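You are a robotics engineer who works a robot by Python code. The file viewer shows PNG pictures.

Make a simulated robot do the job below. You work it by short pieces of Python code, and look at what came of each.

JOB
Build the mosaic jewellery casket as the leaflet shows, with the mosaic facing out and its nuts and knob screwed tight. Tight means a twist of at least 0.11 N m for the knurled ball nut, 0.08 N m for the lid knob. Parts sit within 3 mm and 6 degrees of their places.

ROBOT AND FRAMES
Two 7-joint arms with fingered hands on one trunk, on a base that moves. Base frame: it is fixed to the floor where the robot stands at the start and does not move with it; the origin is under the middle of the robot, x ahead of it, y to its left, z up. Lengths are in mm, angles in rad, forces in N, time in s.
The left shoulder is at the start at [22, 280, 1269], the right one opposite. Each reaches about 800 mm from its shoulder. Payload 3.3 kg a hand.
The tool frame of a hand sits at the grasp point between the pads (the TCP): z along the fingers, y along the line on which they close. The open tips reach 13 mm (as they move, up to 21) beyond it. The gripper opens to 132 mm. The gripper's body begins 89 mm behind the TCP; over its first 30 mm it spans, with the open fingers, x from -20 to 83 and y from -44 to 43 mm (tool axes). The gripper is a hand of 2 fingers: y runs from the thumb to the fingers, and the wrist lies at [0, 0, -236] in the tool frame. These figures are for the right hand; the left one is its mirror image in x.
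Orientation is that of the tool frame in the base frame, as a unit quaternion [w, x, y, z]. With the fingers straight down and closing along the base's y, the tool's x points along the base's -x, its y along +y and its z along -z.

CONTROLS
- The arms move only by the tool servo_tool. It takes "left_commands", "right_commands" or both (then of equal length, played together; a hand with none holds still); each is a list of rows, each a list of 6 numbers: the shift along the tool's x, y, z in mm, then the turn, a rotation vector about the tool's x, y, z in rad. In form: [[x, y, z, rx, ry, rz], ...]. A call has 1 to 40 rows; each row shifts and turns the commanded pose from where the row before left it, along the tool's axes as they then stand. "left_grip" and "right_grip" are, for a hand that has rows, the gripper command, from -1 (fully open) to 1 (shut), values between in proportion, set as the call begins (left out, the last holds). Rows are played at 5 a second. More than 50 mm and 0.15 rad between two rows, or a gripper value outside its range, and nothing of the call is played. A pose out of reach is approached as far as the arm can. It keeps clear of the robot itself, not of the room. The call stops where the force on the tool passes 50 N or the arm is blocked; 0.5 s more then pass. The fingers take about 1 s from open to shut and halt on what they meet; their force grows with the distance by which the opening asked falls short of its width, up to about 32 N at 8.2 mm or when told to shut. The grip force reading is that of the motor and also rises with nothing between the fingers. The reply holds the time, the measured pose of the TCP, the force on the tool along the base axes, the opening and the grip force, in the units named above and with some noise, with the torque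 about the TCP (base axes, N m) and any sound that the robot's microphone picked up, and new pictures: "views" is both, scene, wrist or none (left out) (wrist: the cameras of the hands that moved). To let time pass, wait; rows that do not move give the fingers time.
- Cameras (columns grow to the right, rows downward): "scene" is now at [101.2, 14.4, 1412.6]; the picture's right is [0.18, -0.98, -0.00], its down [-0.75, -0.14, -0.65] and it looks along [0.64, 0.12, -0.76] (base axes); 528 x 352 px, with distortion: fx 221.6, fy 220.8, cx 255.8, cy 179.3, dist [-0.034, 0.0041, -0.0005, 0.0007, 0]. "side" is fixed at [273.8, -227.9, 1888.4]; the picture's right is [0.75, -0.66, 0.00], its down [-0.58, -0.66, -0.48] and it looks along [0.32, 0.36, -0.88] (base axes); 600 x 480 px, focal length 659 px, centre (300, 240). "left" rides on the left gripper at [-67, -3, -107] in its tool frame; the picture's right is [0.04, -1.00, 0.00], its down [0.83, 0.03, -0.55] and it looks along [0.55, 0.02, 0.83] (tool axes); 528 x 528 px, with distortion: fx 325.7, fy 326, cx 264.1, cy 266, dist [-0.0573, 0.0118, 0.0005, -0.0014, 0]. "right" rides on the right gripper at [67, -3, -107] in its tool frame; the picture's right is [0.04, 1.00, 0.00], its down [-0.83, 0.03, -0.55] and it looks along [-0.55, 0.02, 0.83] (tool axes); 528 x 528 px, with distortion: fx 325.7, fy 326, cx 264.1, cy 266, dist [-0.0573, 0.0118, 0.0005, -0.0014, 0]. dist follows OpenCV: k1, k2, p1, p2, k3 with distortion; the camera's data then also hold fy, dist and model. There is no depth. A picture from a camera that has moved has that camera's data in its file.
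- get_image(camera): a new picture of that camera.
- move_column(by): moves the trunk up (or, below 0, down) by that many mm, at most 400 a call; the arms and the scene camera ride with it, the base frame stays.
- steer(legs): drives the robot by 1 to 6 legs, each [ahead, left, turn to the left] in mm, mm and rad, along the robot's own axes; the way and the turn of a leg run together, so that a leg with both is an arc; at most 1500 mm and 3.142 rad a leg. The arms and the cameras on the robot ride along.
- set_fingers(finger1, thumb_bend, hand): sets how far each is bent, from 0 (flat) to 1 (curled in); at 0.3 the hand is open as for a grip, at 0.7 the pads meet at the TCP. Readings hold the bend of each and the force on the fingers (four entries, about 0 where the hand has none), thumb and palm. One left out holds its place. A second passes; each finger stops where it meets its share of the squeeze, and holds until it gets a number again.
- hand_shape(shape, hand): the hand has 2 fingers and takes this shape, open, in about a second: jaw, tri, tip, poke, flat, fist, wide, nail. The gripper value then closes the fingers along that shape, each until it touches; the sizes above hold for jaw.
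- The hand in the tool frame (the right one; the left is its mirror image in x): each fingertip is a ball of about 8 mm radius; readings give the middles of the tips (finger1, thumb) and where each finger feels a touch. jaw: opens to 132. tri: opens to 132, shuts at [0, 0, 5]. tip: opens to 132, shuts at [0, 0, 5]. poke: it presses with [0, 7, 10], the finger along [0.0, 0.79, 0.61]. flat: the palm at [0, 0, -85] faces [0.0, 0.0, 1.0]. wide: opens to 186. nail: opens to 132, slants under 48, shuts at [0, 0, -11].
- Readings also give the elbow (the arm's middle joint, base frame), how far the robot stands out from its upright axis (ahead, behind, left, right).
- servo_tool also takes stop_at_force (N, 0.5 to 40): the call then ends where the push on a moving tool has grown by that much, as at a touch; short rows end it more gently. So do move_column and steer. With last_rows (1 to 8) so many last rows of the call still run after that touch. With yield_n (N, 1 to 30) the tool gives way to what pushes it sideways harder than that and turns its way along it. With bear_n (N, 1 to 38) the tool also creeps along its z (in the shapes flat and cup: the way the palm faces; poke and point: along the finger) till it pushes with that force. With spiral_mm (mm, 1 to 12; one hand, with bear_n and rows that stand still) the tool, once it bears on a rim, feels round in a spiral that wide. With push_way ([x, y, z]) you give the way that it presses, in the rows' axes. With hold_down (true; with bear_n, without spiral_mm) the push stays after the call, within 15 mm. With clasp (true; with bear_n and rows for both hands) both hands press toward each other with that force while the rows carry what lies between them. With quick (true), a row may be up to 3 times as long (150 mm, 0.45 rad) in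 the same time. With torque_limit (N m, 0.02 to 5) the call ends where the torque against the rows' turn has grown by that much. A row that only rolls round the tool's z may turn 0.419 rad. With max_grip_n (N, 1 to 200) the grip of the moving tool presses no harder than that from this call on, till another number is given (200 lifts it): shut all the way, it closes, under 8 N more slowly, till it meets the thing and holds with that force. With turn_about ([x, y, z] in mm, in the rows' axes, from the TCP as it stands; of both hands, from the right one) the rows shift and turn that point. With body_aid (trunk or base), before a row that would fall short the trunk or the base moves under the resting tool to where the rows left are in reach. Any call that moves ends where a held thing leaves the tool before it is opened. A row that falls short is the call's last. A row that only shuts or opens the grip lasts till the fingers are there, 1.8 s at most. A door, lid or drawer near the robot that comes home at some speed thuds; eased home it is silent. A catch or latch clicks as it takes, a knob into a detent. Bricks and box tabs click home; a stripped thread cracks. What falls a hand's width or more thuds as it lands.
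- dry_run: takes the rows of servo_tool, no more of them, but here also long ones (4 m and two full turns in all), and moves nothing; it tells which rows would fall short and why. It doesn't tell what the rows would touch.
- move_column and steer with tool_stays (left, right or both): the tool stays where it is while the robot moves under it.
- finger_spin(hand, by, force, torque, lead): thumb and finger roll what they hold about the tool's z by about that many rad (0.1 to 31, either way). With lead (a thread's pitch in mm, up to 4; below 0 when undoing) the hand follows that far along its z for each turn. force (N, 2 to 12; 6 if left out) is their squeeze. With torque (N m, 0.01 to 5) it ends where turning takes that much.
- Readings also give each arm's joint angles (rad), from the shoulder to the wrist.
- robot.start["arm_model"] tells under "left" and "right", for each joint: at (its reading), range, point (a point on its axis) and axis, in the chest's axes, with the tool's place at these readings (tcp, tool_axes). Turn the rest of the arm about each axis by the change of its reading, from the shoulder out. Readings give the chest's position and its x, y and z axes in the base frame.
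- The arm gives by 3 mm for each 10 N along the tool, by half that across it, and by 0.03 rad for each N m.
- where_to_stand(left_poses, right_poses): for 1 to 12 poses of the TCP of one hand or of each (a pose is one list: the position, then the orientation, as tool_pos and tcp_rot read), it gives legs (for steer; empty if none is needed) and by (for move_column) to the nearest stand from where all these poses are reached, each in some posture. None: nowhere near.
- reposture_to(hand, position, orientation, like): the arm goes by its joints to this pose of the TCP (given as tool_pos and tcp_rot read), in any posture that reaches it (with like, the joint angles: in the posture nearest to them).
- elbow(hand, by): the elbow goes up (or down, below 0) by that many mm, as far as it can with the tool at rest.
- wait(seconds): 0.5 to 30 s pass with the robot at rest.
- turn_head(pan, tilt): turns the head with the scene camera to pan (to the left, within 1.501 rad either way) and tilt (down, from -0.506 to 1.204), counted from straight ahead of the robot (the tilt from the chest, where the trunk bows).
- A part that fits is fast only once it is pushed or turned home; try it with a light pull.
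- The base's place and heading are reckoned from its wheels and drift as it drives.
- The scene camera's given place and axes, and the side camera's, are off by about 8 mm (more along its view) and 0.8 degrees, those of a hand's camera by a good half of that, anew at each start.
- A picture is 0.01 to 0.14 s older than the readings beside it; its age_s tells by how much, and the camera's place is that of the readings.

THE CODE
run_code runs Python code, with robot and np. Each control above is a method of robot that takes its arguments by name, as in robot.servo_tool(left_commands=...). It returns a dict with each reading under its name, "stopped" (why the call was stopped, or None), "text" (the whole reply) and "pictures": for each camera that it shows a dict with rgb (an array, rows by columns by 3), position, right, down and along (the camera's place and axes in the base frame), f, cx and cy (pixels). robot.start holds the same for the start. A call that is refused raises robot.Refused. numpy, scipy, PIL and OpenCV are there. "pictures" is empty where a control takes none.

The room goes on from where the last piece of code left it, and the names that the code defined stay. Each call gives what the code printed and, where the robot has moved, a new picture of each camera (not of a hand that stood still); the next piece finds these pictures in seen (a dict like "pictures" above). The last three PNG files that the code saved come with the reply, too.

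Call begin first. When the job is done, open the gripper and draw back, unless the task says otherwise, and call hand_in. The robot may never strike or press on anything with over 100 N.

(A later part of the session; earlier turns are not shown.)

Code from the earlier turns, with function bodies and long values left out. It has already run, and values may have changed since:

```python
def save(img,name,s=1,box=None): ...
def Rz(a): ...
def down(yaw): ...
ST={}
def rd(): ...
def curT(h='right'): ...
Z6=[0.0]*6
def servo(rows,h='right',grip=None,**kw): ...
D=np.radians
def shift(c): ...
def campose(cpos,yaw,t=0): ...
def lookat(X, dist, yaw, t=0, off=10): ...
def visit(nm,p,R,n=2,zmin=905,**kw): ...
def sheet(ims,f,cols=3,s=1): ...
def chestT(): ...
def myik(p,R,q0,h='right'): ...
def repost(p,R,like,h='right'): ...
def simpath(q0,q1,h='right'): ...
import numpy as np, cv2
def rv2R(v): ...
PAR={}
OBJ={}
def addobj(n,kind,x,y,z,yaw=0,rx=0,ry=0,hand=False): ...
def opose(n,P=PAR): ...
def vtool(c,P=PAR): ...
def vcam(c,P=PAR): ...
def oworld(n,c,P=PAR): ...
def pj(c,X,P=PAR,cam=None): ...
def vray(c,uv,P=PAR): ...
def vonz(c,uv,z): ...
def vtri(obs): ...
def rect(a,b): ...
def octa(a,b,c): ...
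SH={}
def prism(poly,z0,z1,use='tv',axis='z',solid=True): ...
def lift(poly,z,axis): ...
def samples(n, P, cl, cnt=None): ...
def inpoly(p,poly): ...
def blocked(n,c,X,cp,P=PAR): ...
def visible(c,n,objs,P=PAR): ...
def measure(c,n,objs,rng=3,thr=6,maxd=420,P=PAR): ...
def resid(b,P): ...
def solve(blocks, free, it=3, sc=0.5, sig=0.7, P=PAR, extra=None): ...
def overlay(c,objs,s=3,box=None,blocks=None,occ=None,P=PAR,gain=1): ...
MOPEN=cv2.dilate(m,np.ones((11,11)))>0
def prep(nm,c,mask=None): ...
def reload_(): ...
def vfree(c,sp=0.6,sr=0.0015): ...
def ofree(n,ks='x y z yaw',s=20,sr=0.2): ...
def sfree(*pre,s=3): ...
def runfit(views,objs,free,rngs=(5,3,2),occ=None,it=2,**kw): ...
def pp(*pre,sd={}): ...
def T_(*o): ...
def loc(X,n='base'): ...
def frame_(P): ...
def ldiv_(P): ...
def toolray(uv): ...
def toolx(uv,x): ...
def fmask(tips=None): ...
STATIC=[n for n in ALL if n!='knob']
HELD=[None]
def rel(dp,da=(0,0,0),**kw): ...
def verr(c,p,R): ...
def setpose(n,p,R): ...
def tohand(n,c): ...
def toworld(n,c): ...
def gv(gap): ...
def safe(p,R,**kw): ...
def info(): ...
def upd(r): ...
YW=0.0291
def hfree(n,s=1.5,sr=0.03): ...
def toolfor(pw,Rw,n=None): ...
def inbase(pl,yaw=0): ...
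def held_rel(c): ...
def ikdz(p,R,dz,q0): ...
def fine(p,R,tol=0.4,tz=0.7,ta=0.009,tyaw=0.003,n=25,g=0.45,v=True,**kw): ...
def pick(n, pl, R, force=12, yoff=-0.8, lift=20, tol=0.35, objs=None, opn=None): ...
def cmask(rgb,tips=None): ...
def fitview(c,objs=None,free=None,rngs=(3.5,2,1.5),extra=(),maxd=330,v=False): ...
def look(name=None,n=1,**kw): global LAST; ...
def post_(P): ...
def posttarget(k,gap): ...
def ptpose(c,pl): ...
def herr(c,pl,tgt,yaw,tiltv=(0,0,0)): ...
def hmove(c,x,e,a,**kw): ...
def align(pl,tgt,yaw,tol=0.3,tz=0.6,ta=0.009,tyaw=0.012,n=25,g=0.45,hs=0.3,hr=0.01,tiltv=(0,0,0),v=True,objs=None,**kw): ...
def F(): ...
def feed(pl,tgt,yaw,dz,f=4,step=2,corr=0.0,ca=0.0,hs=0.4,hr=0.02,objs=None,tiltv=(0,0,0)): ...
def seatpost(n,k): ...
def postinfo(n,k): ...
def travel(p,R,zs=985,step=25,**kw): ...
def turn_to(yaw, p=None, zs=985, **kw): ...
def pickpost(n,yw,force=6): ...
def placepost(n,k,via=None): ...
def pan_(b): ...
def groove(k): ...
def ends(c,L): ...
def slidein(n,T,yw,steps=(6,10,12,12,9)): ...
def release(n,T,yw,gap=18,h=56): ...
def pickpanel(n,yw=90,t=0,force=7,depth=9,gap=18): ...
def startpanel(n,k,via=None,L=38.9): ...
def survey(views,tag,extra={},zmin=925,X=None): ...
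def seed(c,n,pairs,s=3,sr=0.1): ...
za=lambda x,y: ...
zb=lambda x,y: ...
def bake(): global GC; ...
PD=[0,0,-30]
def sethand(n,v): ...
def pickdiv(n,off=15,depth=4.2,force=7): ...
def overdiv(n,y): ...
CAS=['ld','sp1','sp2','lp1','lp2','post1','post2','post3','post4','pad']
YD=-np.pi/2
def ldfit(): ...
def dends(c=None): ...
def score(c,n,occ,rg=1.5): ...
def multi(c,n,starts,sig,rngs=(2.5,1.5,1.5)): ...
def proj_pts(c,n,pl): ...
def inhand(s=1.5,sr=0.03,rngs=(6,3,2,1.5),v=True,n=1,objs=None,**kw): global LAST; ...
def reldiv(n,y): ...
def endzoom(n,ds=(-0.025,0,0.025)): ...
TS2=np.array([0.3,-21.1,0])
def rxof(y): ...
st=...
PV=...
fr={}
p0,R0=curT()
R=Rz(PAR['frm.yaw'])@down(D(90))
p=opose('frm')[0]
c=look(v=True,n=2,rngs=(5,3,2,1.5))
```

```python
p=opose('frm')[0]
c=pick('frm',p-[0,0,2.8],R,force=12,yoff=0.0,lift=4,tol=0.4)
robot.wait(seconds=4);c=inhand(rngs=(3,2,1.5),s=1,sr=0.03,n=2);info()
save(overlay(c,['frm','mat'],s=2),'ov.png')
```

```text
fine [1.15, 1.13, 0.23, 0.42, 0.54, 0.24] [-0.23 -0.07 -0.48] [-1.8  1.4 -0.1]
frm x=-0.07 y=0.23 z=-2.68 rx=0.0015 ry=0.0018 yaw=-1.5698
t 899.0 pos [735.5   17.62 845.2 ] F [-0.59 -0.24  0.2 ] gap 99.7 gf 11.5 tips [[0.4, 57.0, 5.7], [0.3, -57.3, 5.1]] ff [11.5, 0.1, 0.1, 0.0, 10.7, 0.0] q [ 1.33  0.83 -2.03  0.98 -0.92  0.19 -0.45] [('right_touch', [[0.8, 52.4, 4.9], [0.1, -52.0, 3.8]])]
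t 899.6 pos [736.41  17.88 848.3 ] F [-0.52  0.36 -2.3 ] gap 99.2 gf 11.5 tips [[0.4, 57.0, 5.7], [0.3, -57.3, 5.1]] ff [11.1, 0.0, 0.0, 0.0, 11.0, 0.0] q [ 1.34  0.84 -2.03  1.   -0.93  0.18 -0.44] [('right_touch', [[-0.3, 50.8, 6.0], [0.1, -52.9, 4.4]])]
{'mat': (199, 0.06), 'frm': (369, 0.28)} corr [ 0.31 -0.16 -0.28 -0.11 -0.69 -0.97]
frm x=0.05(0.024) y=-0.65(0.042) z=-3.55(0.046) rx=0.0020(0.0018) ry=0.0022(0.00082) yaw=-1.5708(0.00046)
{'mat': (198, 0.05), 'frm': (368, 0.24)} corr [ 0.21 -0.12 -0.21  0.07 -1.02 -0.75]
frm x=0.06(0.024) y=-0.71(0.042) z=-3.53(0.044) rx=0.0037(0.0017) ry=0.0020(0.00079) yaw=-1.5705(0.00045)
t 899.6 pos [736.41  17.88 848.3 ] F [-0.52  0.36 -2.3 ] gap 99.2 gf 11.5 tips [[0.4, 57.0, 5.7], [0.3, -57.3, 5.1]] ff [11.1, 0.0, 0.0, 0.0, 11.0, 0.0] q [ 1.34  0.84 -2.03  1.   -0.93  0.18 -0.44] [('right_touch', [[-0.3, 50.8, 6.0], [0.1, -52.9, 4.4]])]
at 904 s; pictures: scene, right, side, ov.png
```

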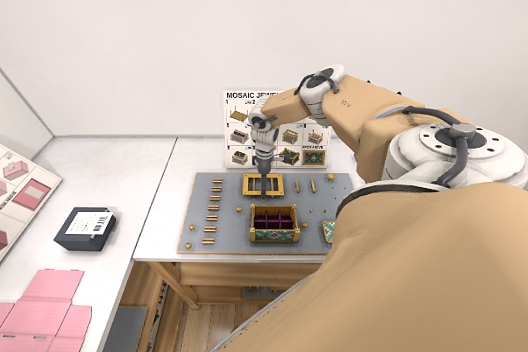

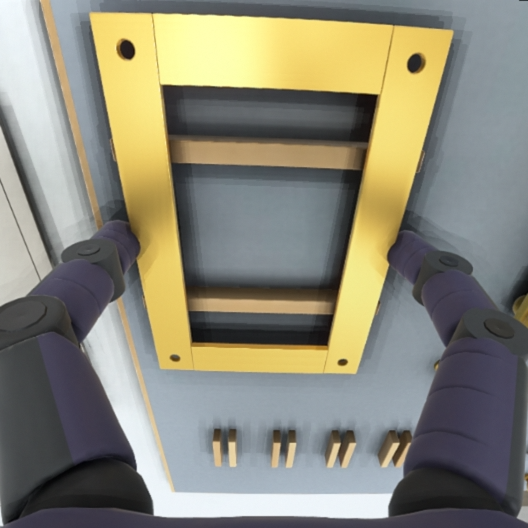

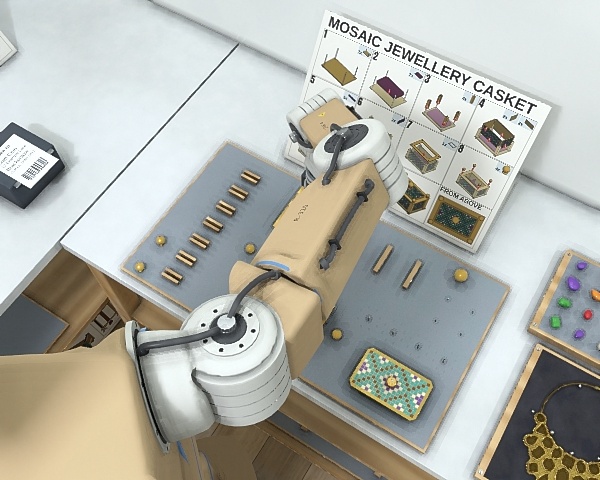

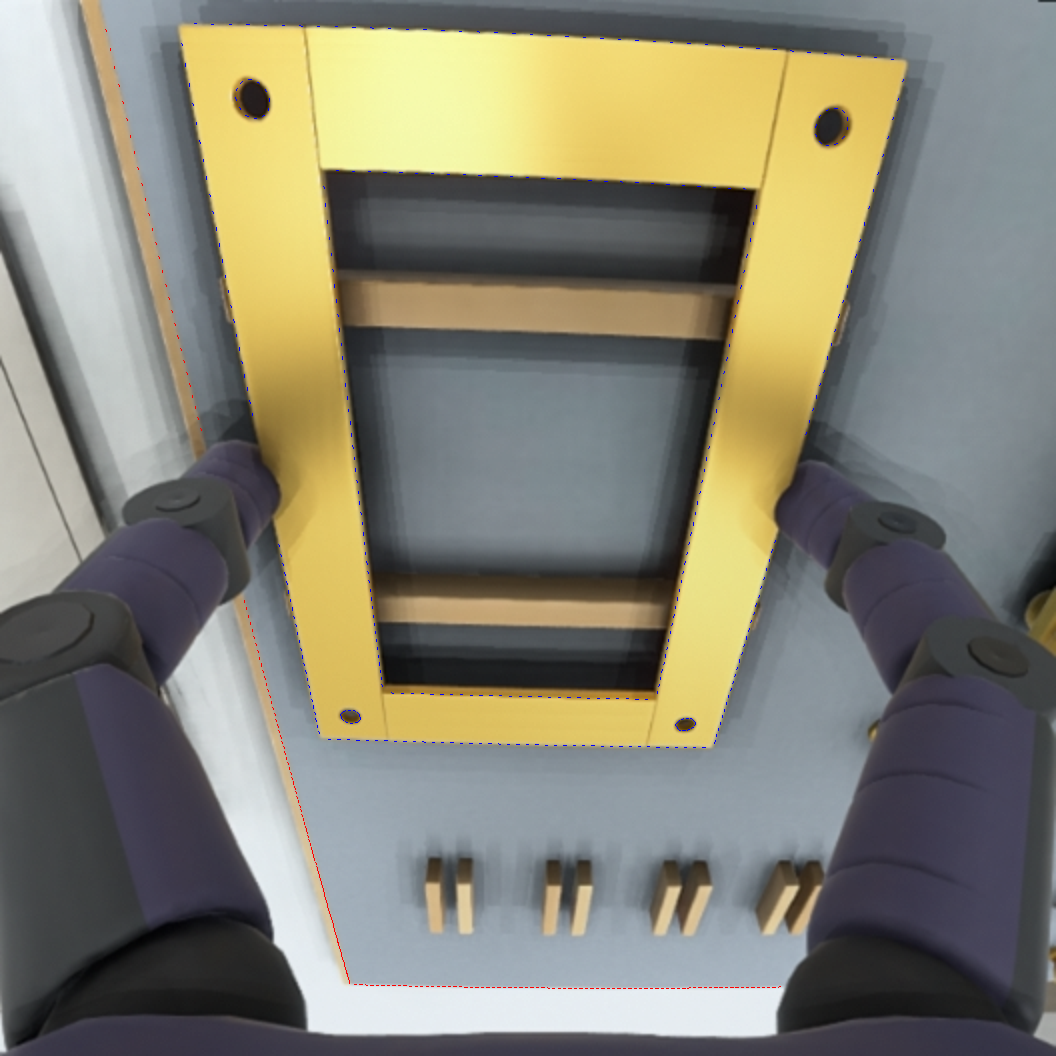

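```python
rel([0,0,5],step=3)
for i in range(2):
    c=inhand(rngs=(3,2,1.5),s=1,sr=0.03,n=2,v=False);pp('frm');print(oworld('frm',c)[0],F());robot.wait(seconds=8)
c=inhand(rngs=(3,2,1.5),s=1,sr=0.03,n=2,v=False);pp('frm')
if PAR['frm.z']>-3.9:
    p0,R0=curT();safe([p0[0],p0[1],935],R0,step=10)
    c=inhand(rngs=(3,2,1.5),s=1,sr=0.03,n=2,v=False);pp('frm')
    if PAR['frm.z']>-4.1:
        pT,R=toolfor(*inbase([0,0,3+82],0));print(pT)
        safe([pT[0],pT[1],935],R,step=10);safe(pT,R,step=6);info()
        c=inhand(rngs=(3,2,1.5),s=1,sr=0.03,n=2)
save(overlay(c,['frm','base']+CAS,s=2),'ov.png')
```

```text
frm x=0.06 y=-0.68 z=-3.54 rx=0.0026 ry=0.0019 yaw=-1.5706
[735.91  17.49 848.6 ] [-0.68  0.51 -1.6 ]
frm x=0.04 y=-0.81 z=-3.29 rx=-0.0055 ry=0.0005 yaw=-1.5711
[735.79  17.23 849.27] [-0.68  0.51 -1.6 ]
frm x=0.05 y=-0.85 z=-3.25 rx=-0.0050 ry=0.0013 yaw=-1.5708
frm x=0.11 y=-1.16 z=-3.33 rx=0.0018 ry=0.0024 yaw=-1.5698
[556.13 -17.74 930.81]
t 927.4 pos [556.46 -17.94 929.4 ] F [-0.11  0.34 -2.9 ] gap 98.0 gf 12.2 tips [[-0.3, 56.3, 5.9], [0.9, -58.7, 5.0]] ff [11.0, 0.0, 0.1, 0.1, 11.1, 0.0] q [ 1.57  1.16 -2.02  2.18 -1.18 -0.26  0.26] [('right_touch', [[0.5, 51.6, 5.4], [-0.2, -52.8, 3.9]])]
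{'mat': (10, 0.06), 'pad': (81, 0.23), 'post1': (82, 0.3), 'post2': (98, 0.77), 'sp1': (74, 0.15), 'lp1': (130, 0.81), 'lp2': (93, 0.25), 'ld': (93, 0.2), 'sd1': (87, 0.1), 'sd2': (86, 0.12), 'frm': (379, 0.25)} corr [ 0.04  0.51 -0.28  1.24 -0.13 -1.01]
frm x=0.10(0.025) y=-1.15(0.04) z=-3.53(0.043) rx=-0.0000(0.0017) ry=0.0033(0.00079) yaw=-1.5704(0.00046)
at 927 s; pictures: scene, right, side, ov.png
```

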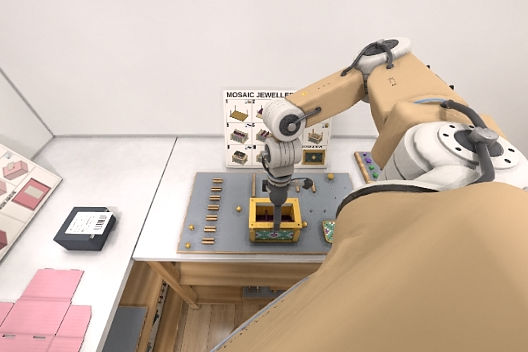

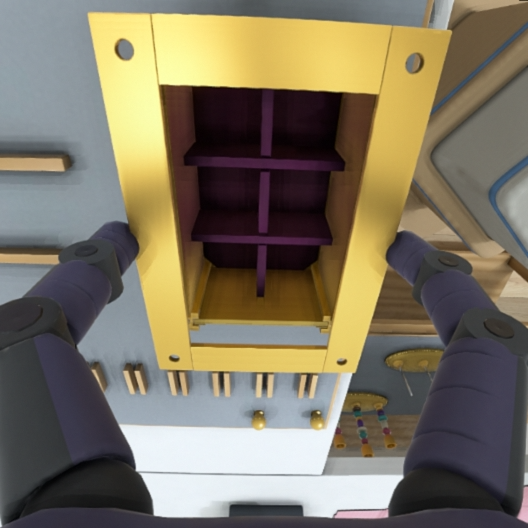

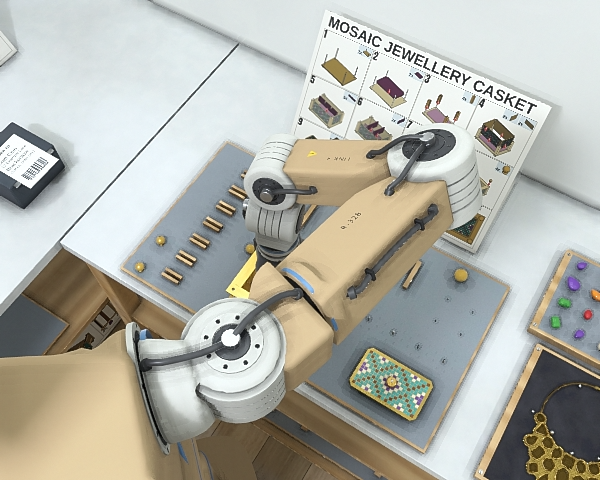

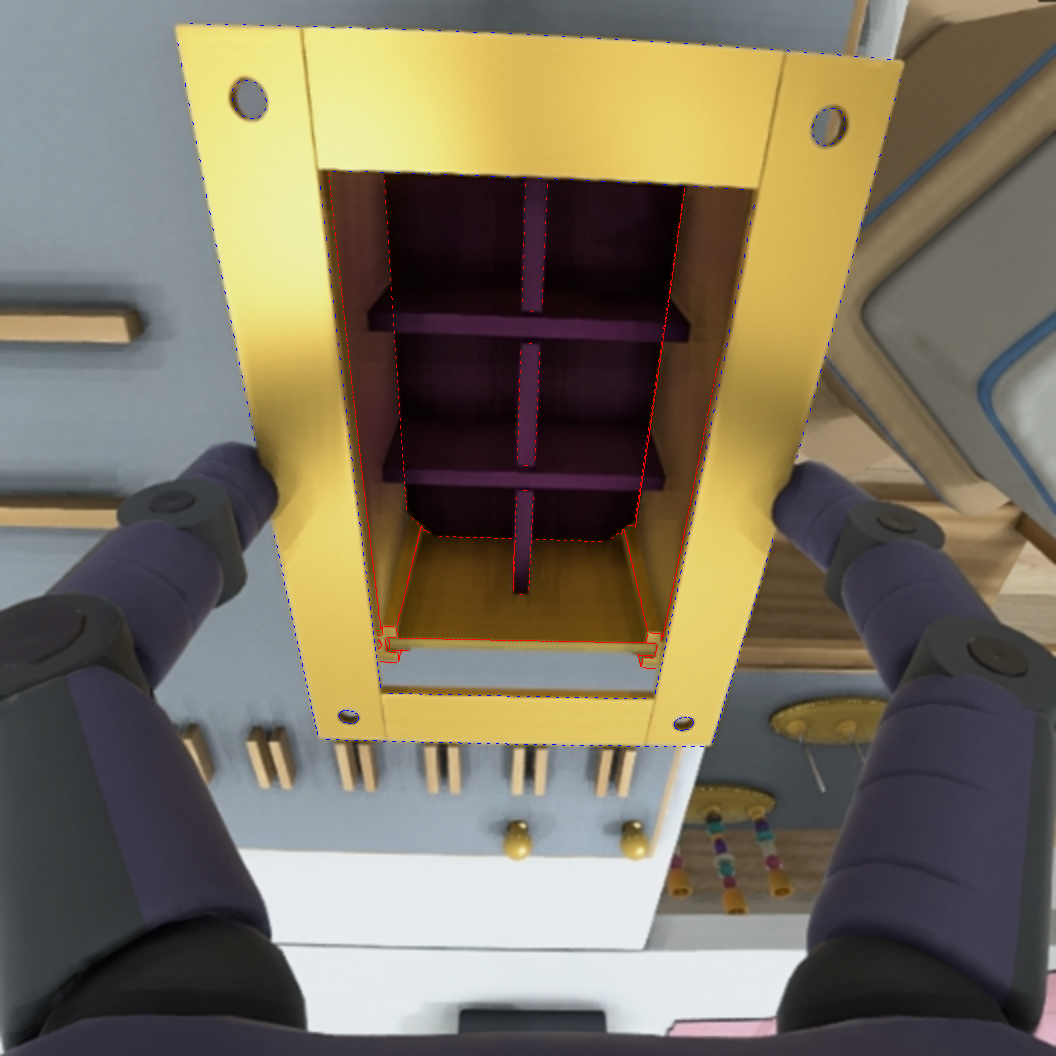

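```python
PF=[0,0,-3];FO=['ld','sd1','sd2','sp1','pad','mat','post1','post2','base']
def holes(c=None): c=c or LAST;return np.array([ptpose(c,[43*a,66.02*b,-3])-[43*a,66.02*b,0] for a,b in((-1,1),(1,1),(-1,-1),(1,-1))])
e,a,x=herr(LAST,PF,[0,0,71],0);print(e,a);hmove(LAST,x,e,a,step=3,stop_at_force=2)
c=align(PF,[0,0,67.5],0,tol=0.2,tz=0.5,ta=0.006,tyaw=0.003,hs=0.3,hr=0.005,n=40,g=0.4,objs=FO);print(c['ok'],holes(),c['hres']);info()
c=inhand(rngs=(2,1.5),s=0.3,sr=0.005,n=4,objs=FO);print(holes())
ov=overlay(c,['frm','base']+CAS+['sd1','sd2'],s=2)
z1=overlay(c,['frm','base'],s=10,box=(105,30,145,70));z2=overlay(c,['frm','base'],s=10,box=(395,43,435,83))
save(ov,'ov.png');save(np.hstack([z1,z2]),'ov2.png')
```

```text
[-0.73 -0.24 -9.49] [-0.  0.  0.]
align [0.17, 0.9, 0.52, 0.2, 0.07] [ 0.01  0.06 -0.29] [-1.4  1.6  0.4]
frm x=0.09 y=-1.15 z=-3.60 rx=-0.0010 ry=0.0036 yaw=-1.5702
True [[ 0.01 -0.05 67.81]
 [ 0.01 -0.08 67.95]
 [-0.04 -0.05 67.63]
 [-0.04 -0.08 67.76]] [0.28338042689095033]
t 930.1 pos [556.24 -18.71 917.1 ] F [ 0.21  0.36 -1.8 ] gap 98.0 gf 12.2 tips [[-0.3, 56.3, 5.9], [0.9, -58.7, 5.0]] ff [11.1, 0.1, 0.1, 0.0, 10.9, 0.0] q [ 1.53  1.15 -2.03  2.15 -1.15 -0.29  0.23] [('right_touch', [[-0.6, 50.5, 6.2], [0.1, -52.9, 4.3]])]
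{'ld': (93, 0.22), 'sd1': (87, 0.11), 'sd2': (87, 0.16), 'sp1': (70, 0.75), 'pad': (81, 0.24), 'mat': (25, 0.06), 'post1': (43, 0.28), 'post2': (58, 0.94), 'frm': (378, 0.28)} corr [ 0.09 -0.26 -0.28  0.73 -0.96 -1.92]
frm x=0.09(0.024) y=-1.15(0.038) z=-3.60(0.043) rx=-0.0011(0.0016) ry=0.0037(0.00077) yaw=-1.5703(0.00046)
[[ 0.02 -0.04 67.79]
 [ 0.02 -0.08 67.94]
 [-0.04 -0.04 67.62]
 [-0.04 -0.08 67.76]]
at 930 s; pictures: scene, right, side, ov.png, ov2.png
```

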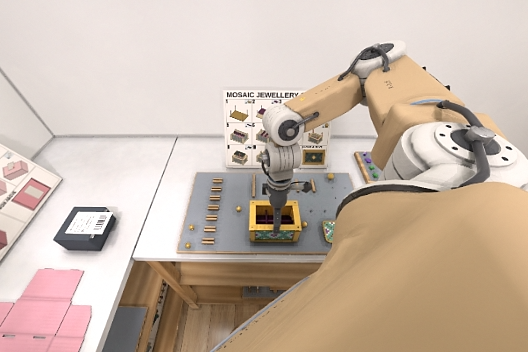

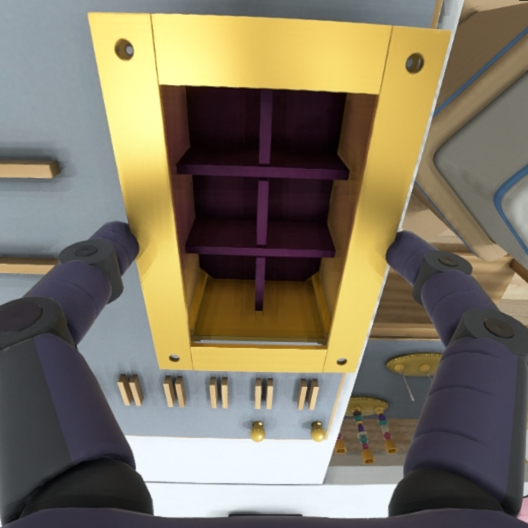

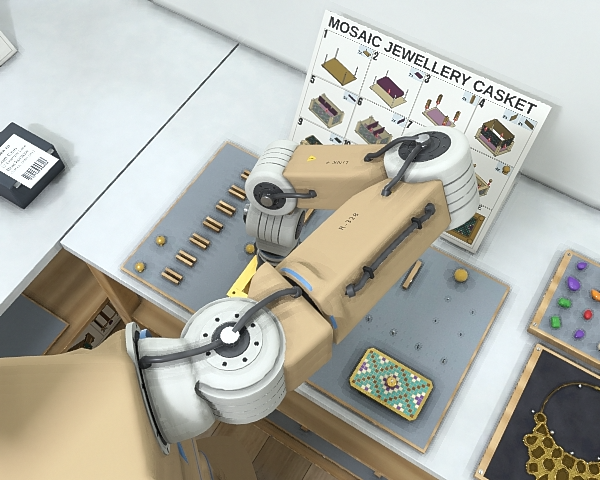

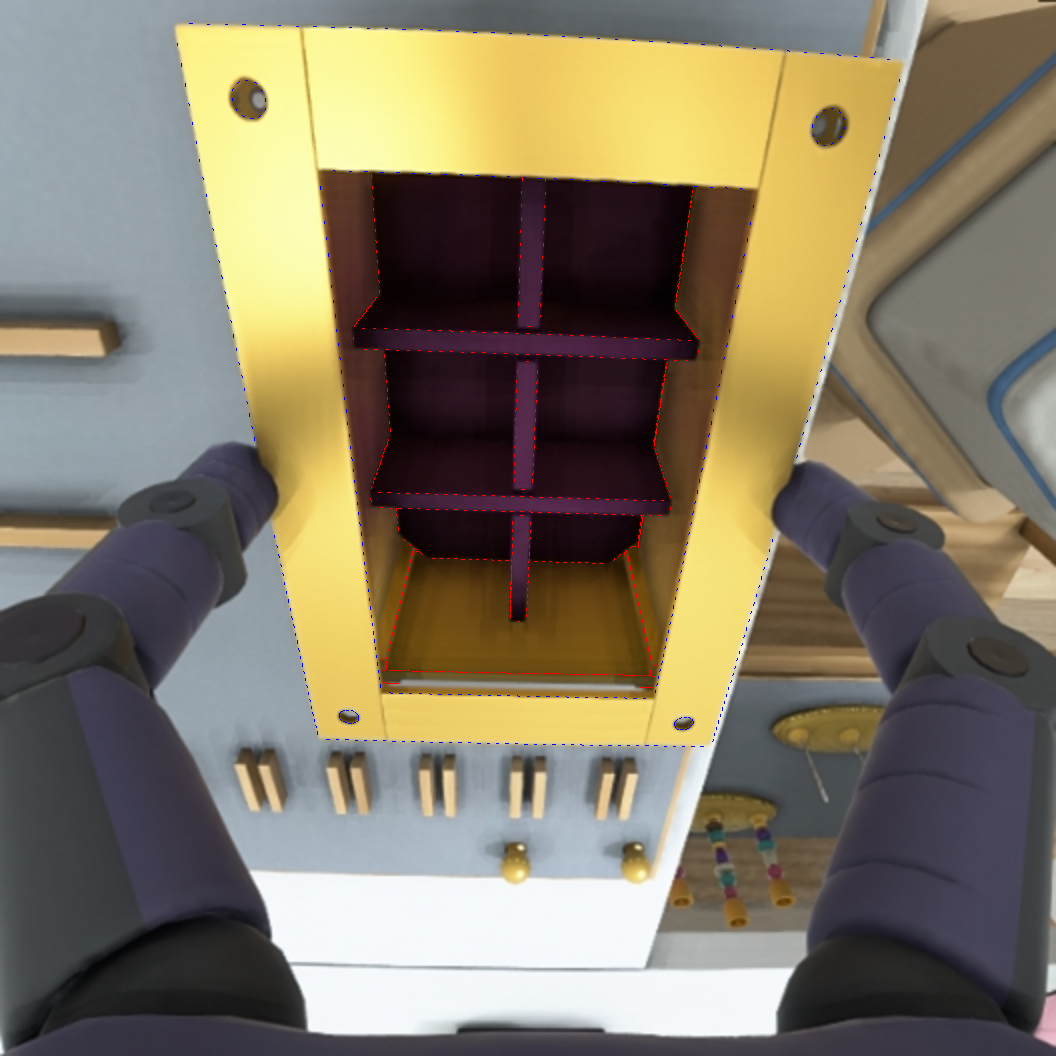

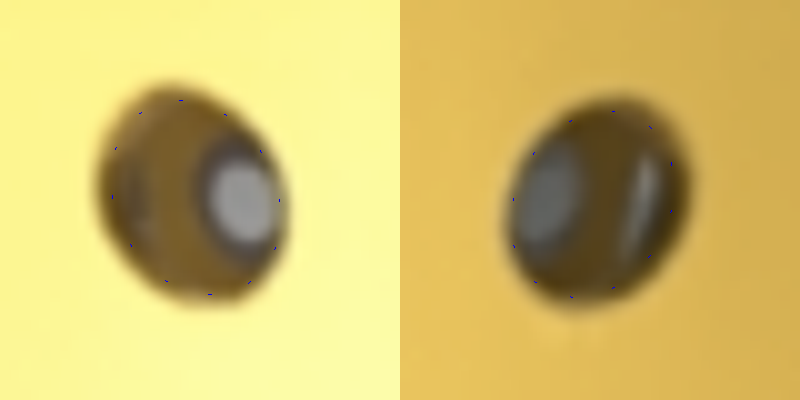

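```python
st=feed(PF,[0,0,0],0,4.5,f=1.5,step=0.8,hs=0.3,hr=0.01,objs=FO);print(st,holes())
if not st:
    st=feed(PF,[0,0,0],0,4,f=1.5,step=0.8,corr=0.4,hs=0.3,hr=0.01,objs=FO);print(st,holes())
info()
save(overlay(LAST,['frm','base']+CAS+['sd1','sd2'],s=2),'ov.png')
```

```text
pt [-0.09 -0.5  63.08] ang [ 1. -3. -0.] F [ 0.1  0.3 -1.9] inhand [    0.1    -1.1    -3.6    -2.      3.8 -1570.4]
None [[-0.07 -0.48 63.02]
 [-0.07 -0.51 63.29]
 [-0.11 -0.48 62.88]
 [-0.11 -0.51 63.15]]
pt [-0.23 -0.2  59.73] ang [ 2. -3. -1.] F [-0.1  0.3 -1.9] inhand [    0.1    -1.2    -3.6    -1.8     2.9 -1570.3]
None [[-0.19 -0.18 59.74]
 [-0.19 -0.22 60.  ]
 [-0.26 -0.18 59.47]
 [-0.26 -0.22 59.72]]
t 934.1 pos [556.43 -16.99 908.8 ] F [-0.26  0.18 -1.8 ] gap 98.0 gf 12.4 tips [[-0.3, 56.3, 5.9], [0.9, -58.7, 5.0]] ff [11.1, 0.0, 0.0, 0.0, 11.0, 0.1] q [ 1.5   1.14 -2.04  2.13 -1.12 -0.3   0.22] [('right_touch', [[0.0, 52.1, 6.0], [-0.4, -53.8, 3.7]])]
at 934 s; pictures: scene, right, side, ov.png
```

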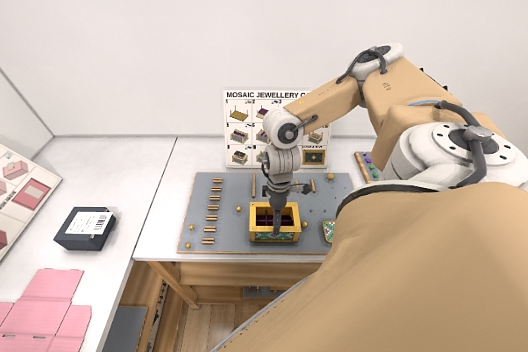

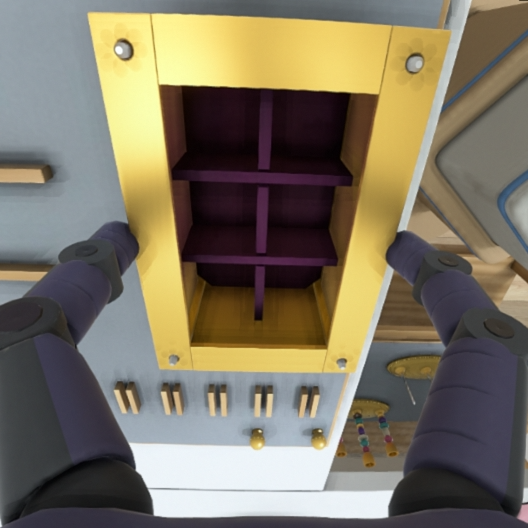

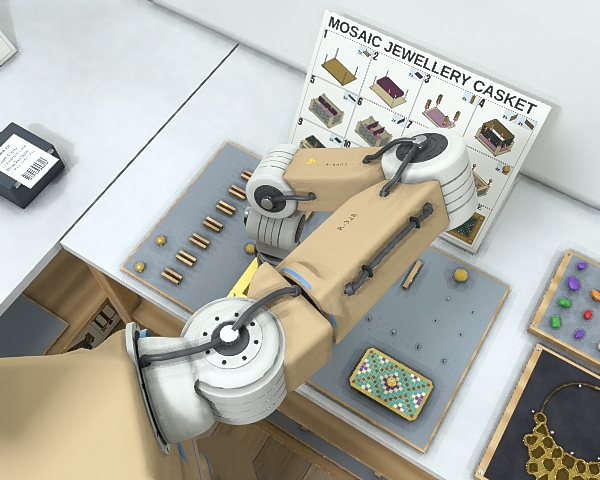

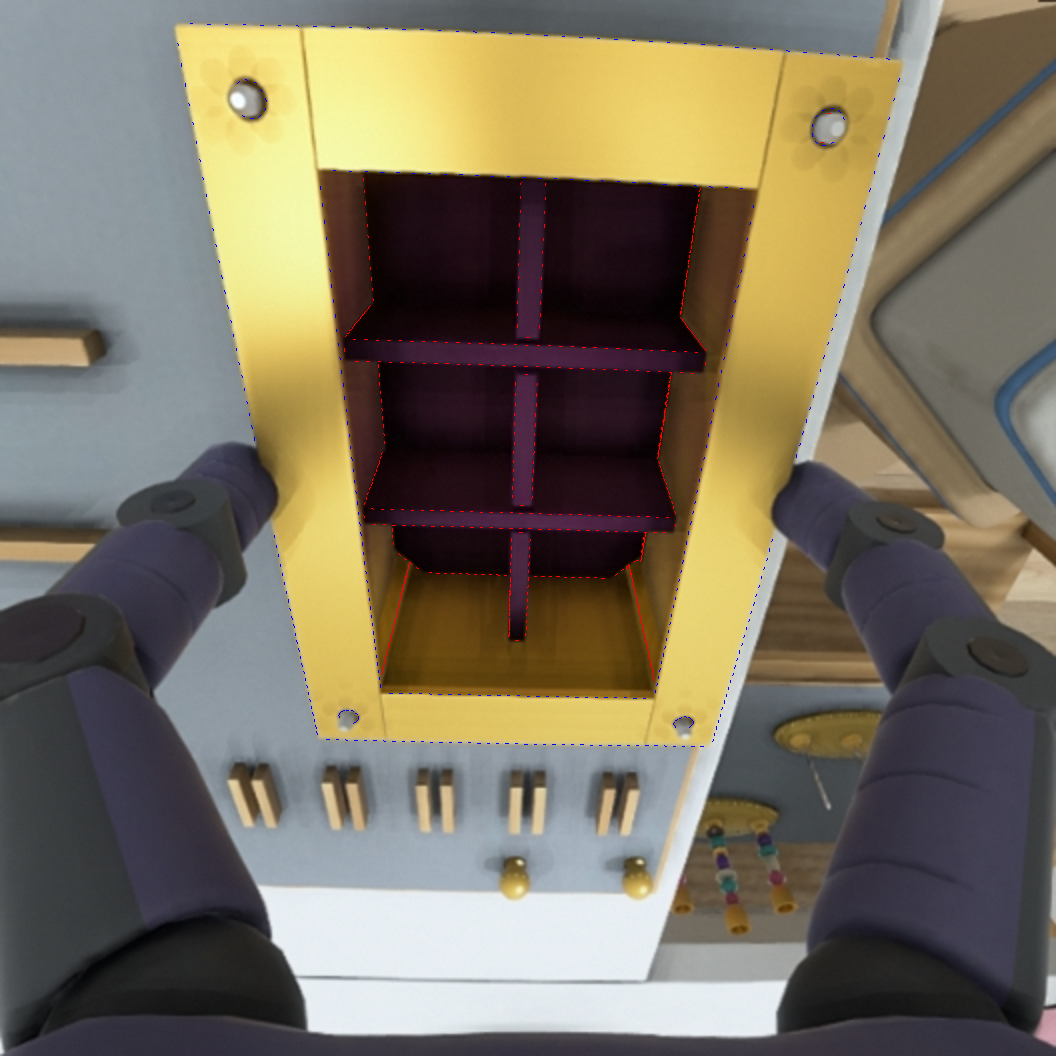

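```python
st=feed(PF,[0,0,0],0,3.2,f=1.5,step=0.6,corr=0.4,hs=0.3,hr=0.01,objs=FO);print(st,holes());info()
servo([Z6]*4,grip=gv(118));OBJ['frm']['hand']=False;HELD[0]=None;setpose('frm',*inbase([0,0,59.7],0));STATIC.append('frm');OBJ['frm']['grp']=True
rel([0,0,45],step=8)
ex=ofree('frm','x y z rx ry yaw',s=1,sr=0.02)
PV,sd=survey([(190,90,10,10),(190,45,10,10),(190,0,15,10)],'f7',extra=ex,X=inbase([0,0,55])[0],zmin=922)
print(loc(opose('frm')[0]));pp('frm');pp('base')
save(np.hstack([overlay(c,[o for o in STATIC if o!='mat'],s=2,box=(70,0,470,400),gain=1) for c in PV[1:3]]),'ov.png')
```

```text
pt [ 0.08 -0.49 56.16] ang [ 5. -0. -0.] F [ 0.   0.  -0.9] inhand [    0.     -1.3    -3.4     0.5     0.4 -1570.2]
None [[ 0.1  -0.48 56.48]
 [ 0.1  -0.51 56.52]
 [ 0.06 -0.48 55.79]
 [ 0.06 -0.5  55.84]]
t 936.1 pos [555.85 -17.55 905.2 ] F [-0.55  0.26 -0.8 ] gap 97.8 gf 12.6 tips [[-0.3, 56.3, 5.9], [0.9, -58.7, 5.0]] ff [11.0, 0.1, 0.1, 0.0, 11.1, 0.0] q [ 1.49  1.14 -2.04  2.12 -1.11 -0.31  0.21] [('right_touch', [[0.4, 50.5, 6.5], [0.4, -53.3, 4.1]])]
f70 [554.   -39.93 962.9 ] [ 1.66  1.49 -2.    2.35 -1.14 -0.27  0.11]
f71 [541.52 -29.52 961.7 ] [ 1.6   1.3  -1.99  2.47 -1.24 -0.46  1.21]
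f72 [531.42 -13.44 960.6 ] [ 1.7   0.78 -2.26  2.48 -1.35 -0.55  2.59]
n 3535 mad px 0.218
[-0.3  -0.33 59.32]
frm x=557.00 y=-17.87 z=901.81 rx=0.0011 ry=0.0010 yaw=0.0304
base x=557.29 y=-17.54 z=842.49 rx=0.0000 ry=0.0000 yaw=0.0290
at 946 s; pictures: scene, right, side, ov.png
```

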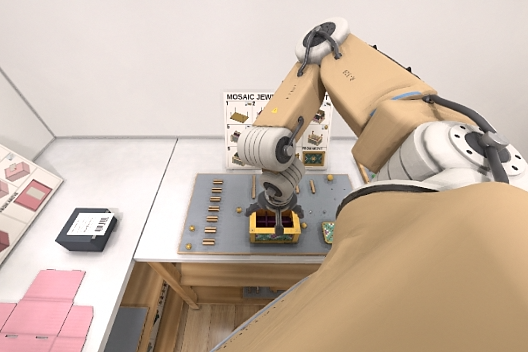

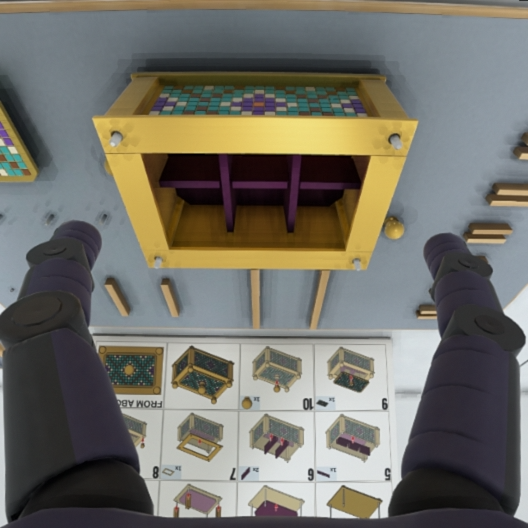

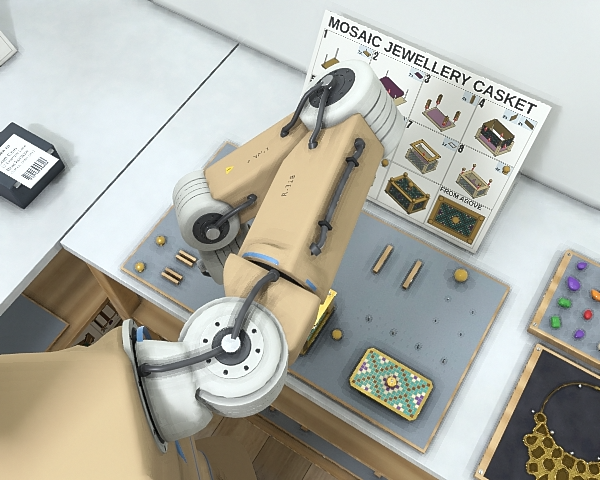

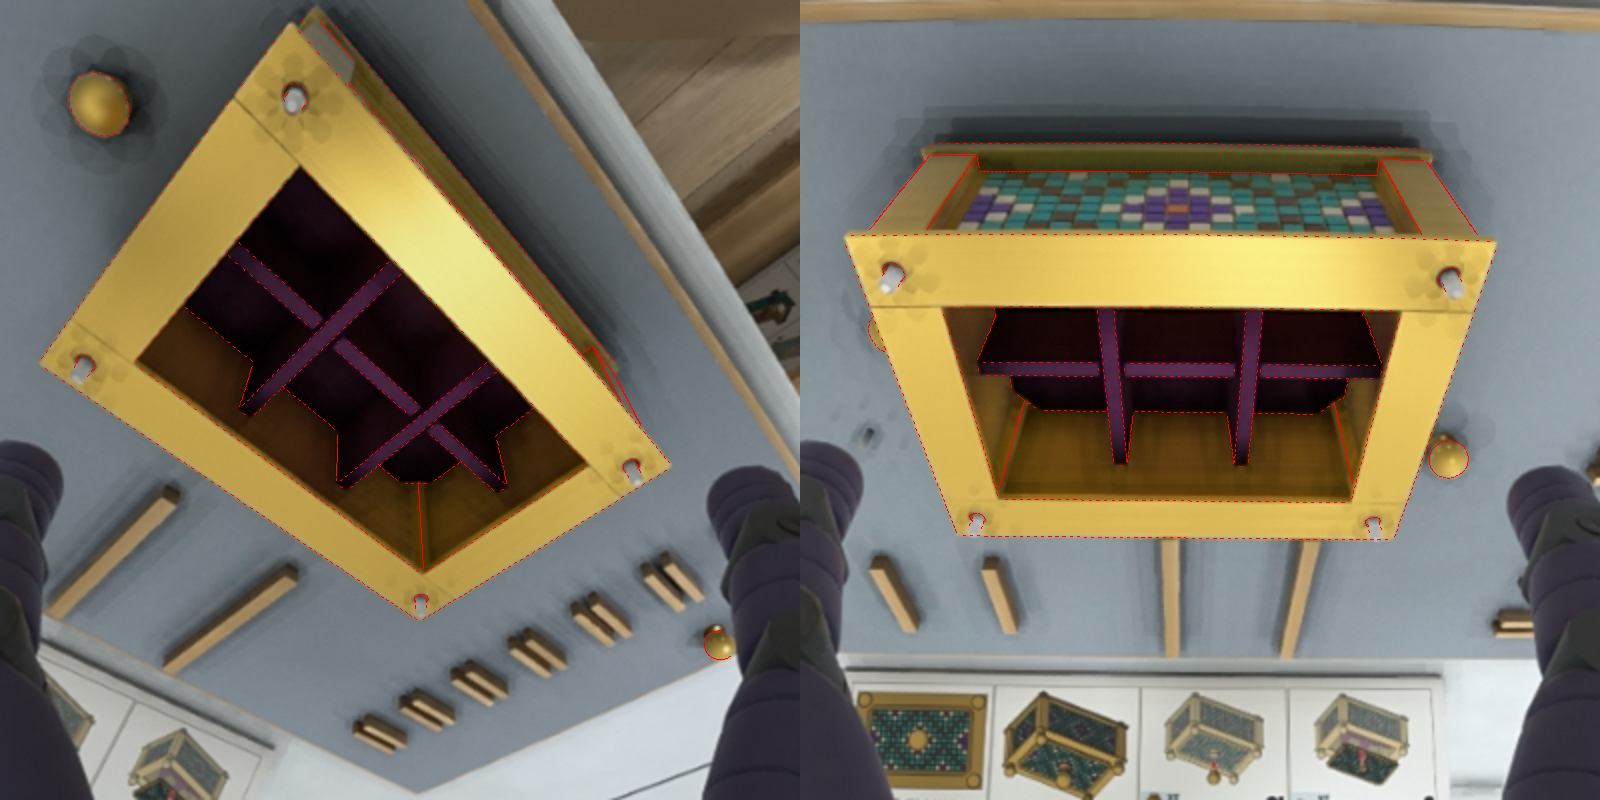

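```python
p0,R0=curT();safe([p0[0],p0[1],975],R0,step=15)
safe([560,200,975],down(D(40)),step=20)
X=opose('nut2')[0];NVs=[]
for i,(dist,yaw,t,off) in enumerate([(150,30,30,12),(150,70,25,12),(150,90,5,12)]):
    c=visit('nv%d'%i,*lookat(X,dist,yaw,t,off),n=6,zmin=858)
    if c is not None: prep('nv%d'%i,c,MOPEN);fitview(c,rngs=(4,2.5,1.5));NVs.append(c)
def zoomat(c,X,objs=(),w=30,s=8,gain=1):
    uv=pj(c,np.array([X]))[0];box=(int(uv[0])-w,int(uv[1])-w,int(uv[0])+w,int(uv[1])+w);return overlay(c,list(objs),s=s,box=box,gain=gain)
save(np.hstack([zoomat(c,X-[0,0,2]) for c in NVs]),'ov.png')
ms=[]
for i in range(6): rd();ms.append(ST['right_moment'])
print(np.array(ms));print(ST['text'])
```

```text
nv0 [542.41 246.18 876.2 ] [ 1.43  0.17 -2.21  1.52 -1.   -0.63  1.77]
nv1 [539.84 247.03 872.3 ] [ 1.44  0.49 -2.19  1.64 -0.55 -0.47  0.7 ]
nv2 [542.98 257.78 873.2 ] [ 1.48  0.21 -2.2   1.12 -0.85  0.14  0.34]
[[ 0.    0.02  0.  ]
 [ 0.    0.    0.04]
 [-0.02  0.02 -0.01]
 [-0.03 -0.02  0.  ]
 [ 0.    0.    0.01]
 [-0.01 -0.02  0.02]]
t: 959.5
left_tool_pos: [-53.6, 591.2, 1160.7]
left_tcp_rot: [-0.001, -0.556, 0.832, -0.001]
left_force: [0.2, 0.3, 0.5]
left_mean force: [0.19, -0.23, -0.1]
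left_moment: [-0.02, 0.01, 0.0]
left_finger_gap: 131.8
left_grasp_force: 0.0
left_shape: jaw
left_bend: [0.3, 0.3]
left_finger forces: [0.0, 0.0, 0.1, 0.0, 0.0, 0.1]
left_fingertips: [[0.7, 73.4, 5.3], [0.2, -74.4, 5.0]]
left_joint angles: [2.145, 0.541, -2.129, 1.34, -1.454, 0.52, -2.447]
left_elbow: [-196.8, 429.3, 1469.1]
right_tool_pos: [448.9, 399.7, 874.4]
right_tcp_rot: [-0.026, 0.8, -0.598, -0.035]
right_force: [-0.2, -0.8, 0.3]
right_mean force: [-0.06, 0.07, 0.23]
right_moment: [-0.01, -0.02, 0.02]
right_finger_gap: 131.9
right_grasp_force: 0.0
right_shape: jaw
right_bend: [0.3, 0.3]
right_finger forces: [0.0, 0.0, 0.0, 0.1, 0.0, 0.0]
right_fingertips: [[0.2, 74.1, 6.3], [0.4, -74.9, 5.2]]
right_joint angles: [1.478, 0.213, -2.201, 1.129, -0.852, 0.141, 0.339]
right_elbow: [500.1, 204.8, 1295.4]
trunk travel left (down, up): [-617.0, 144.0]
robot x, y, heading: [88.1, 42.0, 1.182]
stands out: [543.0, 293.0, 487.0, 395.0]
chest position: [87.9, 49.1, 1338.4]
chest axes: [[0.3825, 0.9239, -0.008], [-0.9239, 0.3826, -0.0006], [0.0025, 0.0076, 1.0]]
head pan, tilt: [-0.871, 0.848]
at 959 s; pictures: scene, right, side, ov.png
```

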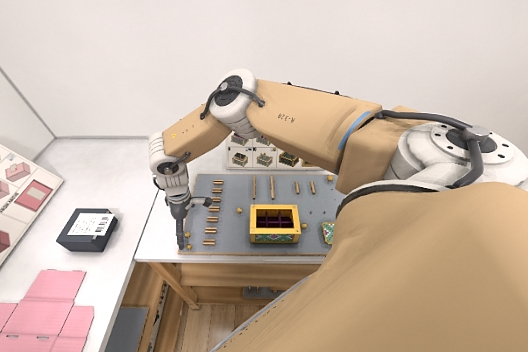

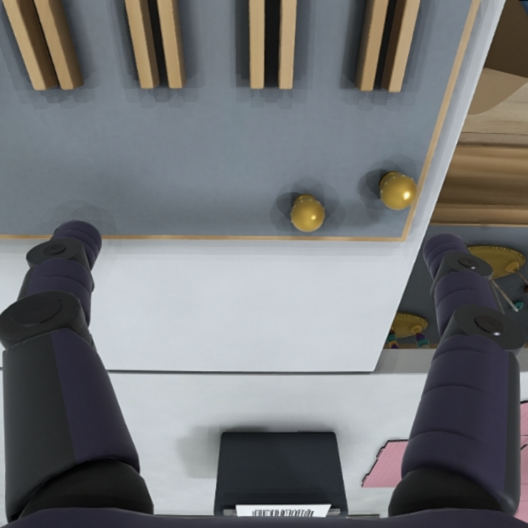

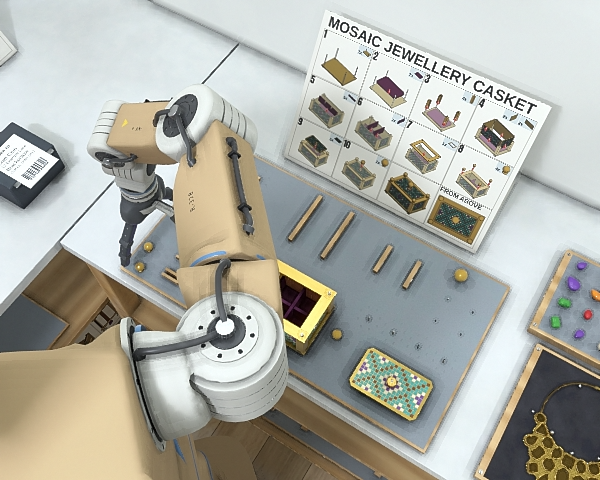

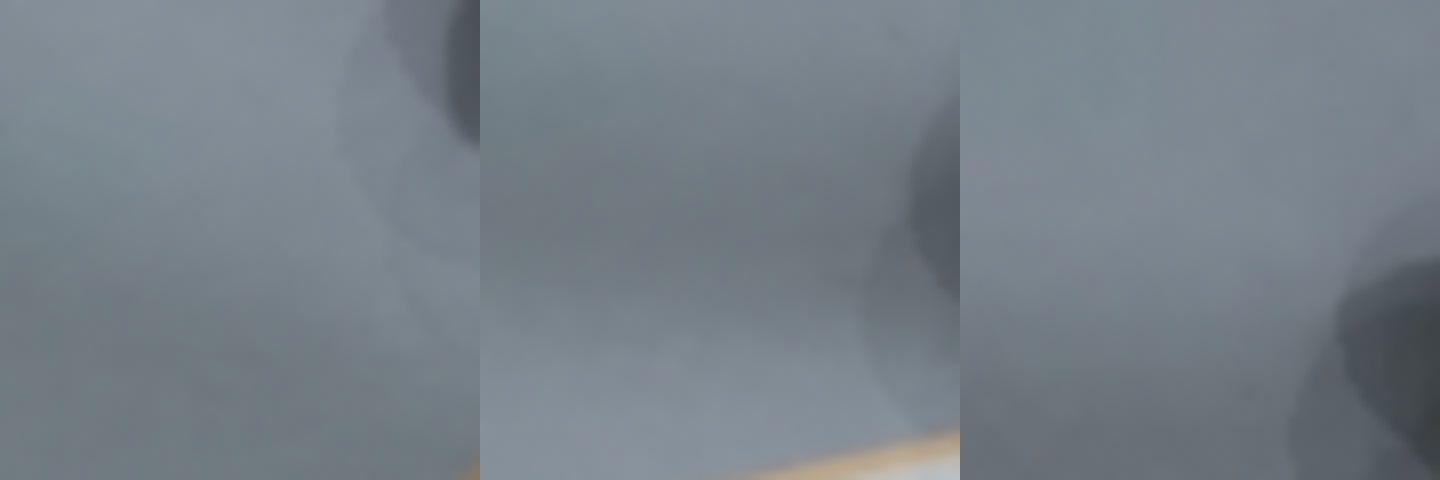

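```python
save(np.hstack([overlay(c,['nut1','nut2','mat'],s=1.2) for c in NVs]),'ov.png')
print(vonz(NVs[2],(307,213),840.9),vonz(NVs[2],(398,190),840.9),opose('nut1')[0],opose('nut2')[0])
```

```text
[523.18 257.42 840.9 ] [483.22 243.78 840.9 ] [482.38 244.58 840.85] [545.52 247.95 840.44]
at 959 s; pictures: ov.png
```

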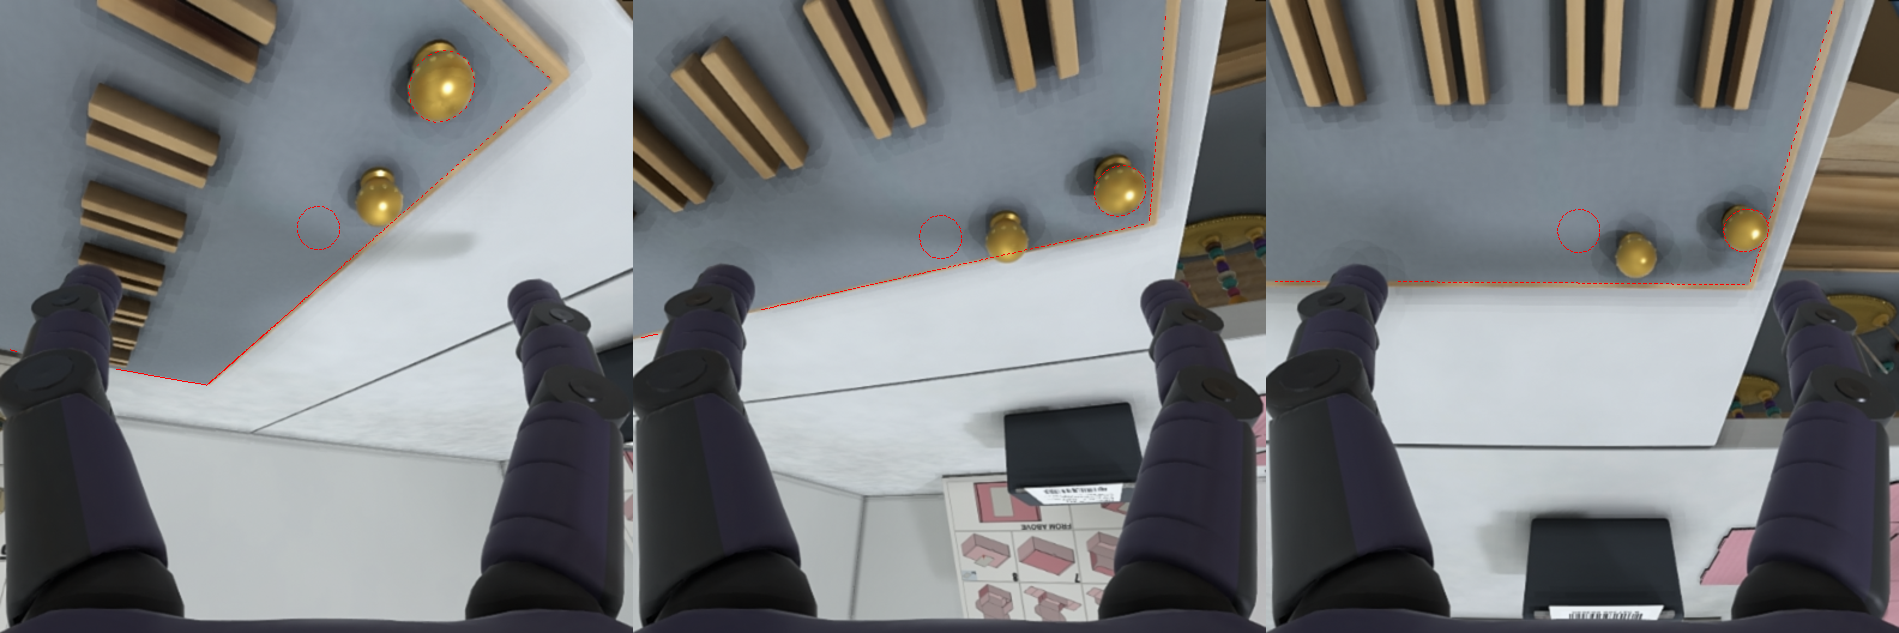

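```python
PAR['nut2.x'],PAR['nut2.y'],PAR['nut2.z']=523.2,257.4,840.9
fr={}
for c in NVs: fr.update(vfree(c))
for n in('nut1','nut2'): fr.update(ofree(n,'x y z',s=2))
fr['NUT.r']=(None,0.5)
B,sd=runfit(NVs,['mat','nut1','nut2'],fr,(4,2.5,1.5,1.5),maxd=330)
pp('nut1');pp('nut2');print(PAR['NUT.r'])
save(np.vstack([np.hstack([zoomat(c,opose(n)[0]-[0,0,2],[n],w=36,s=7) for c in NVs]) for n in('nut2','nut1')]),'ov.png')
```

```text
n 505 mad px 0.184
nut1 x=482.31 y=244.50 z=840.60 rx=0.0000 ry=0.0000 yaw=0.0000
nut2 x=522.44 y=258.18 z=840.43 rx=0.0000 ry=0.0000 yaw=0.0000
7.918779224030216
at 959 s; pictures: ov.png
```

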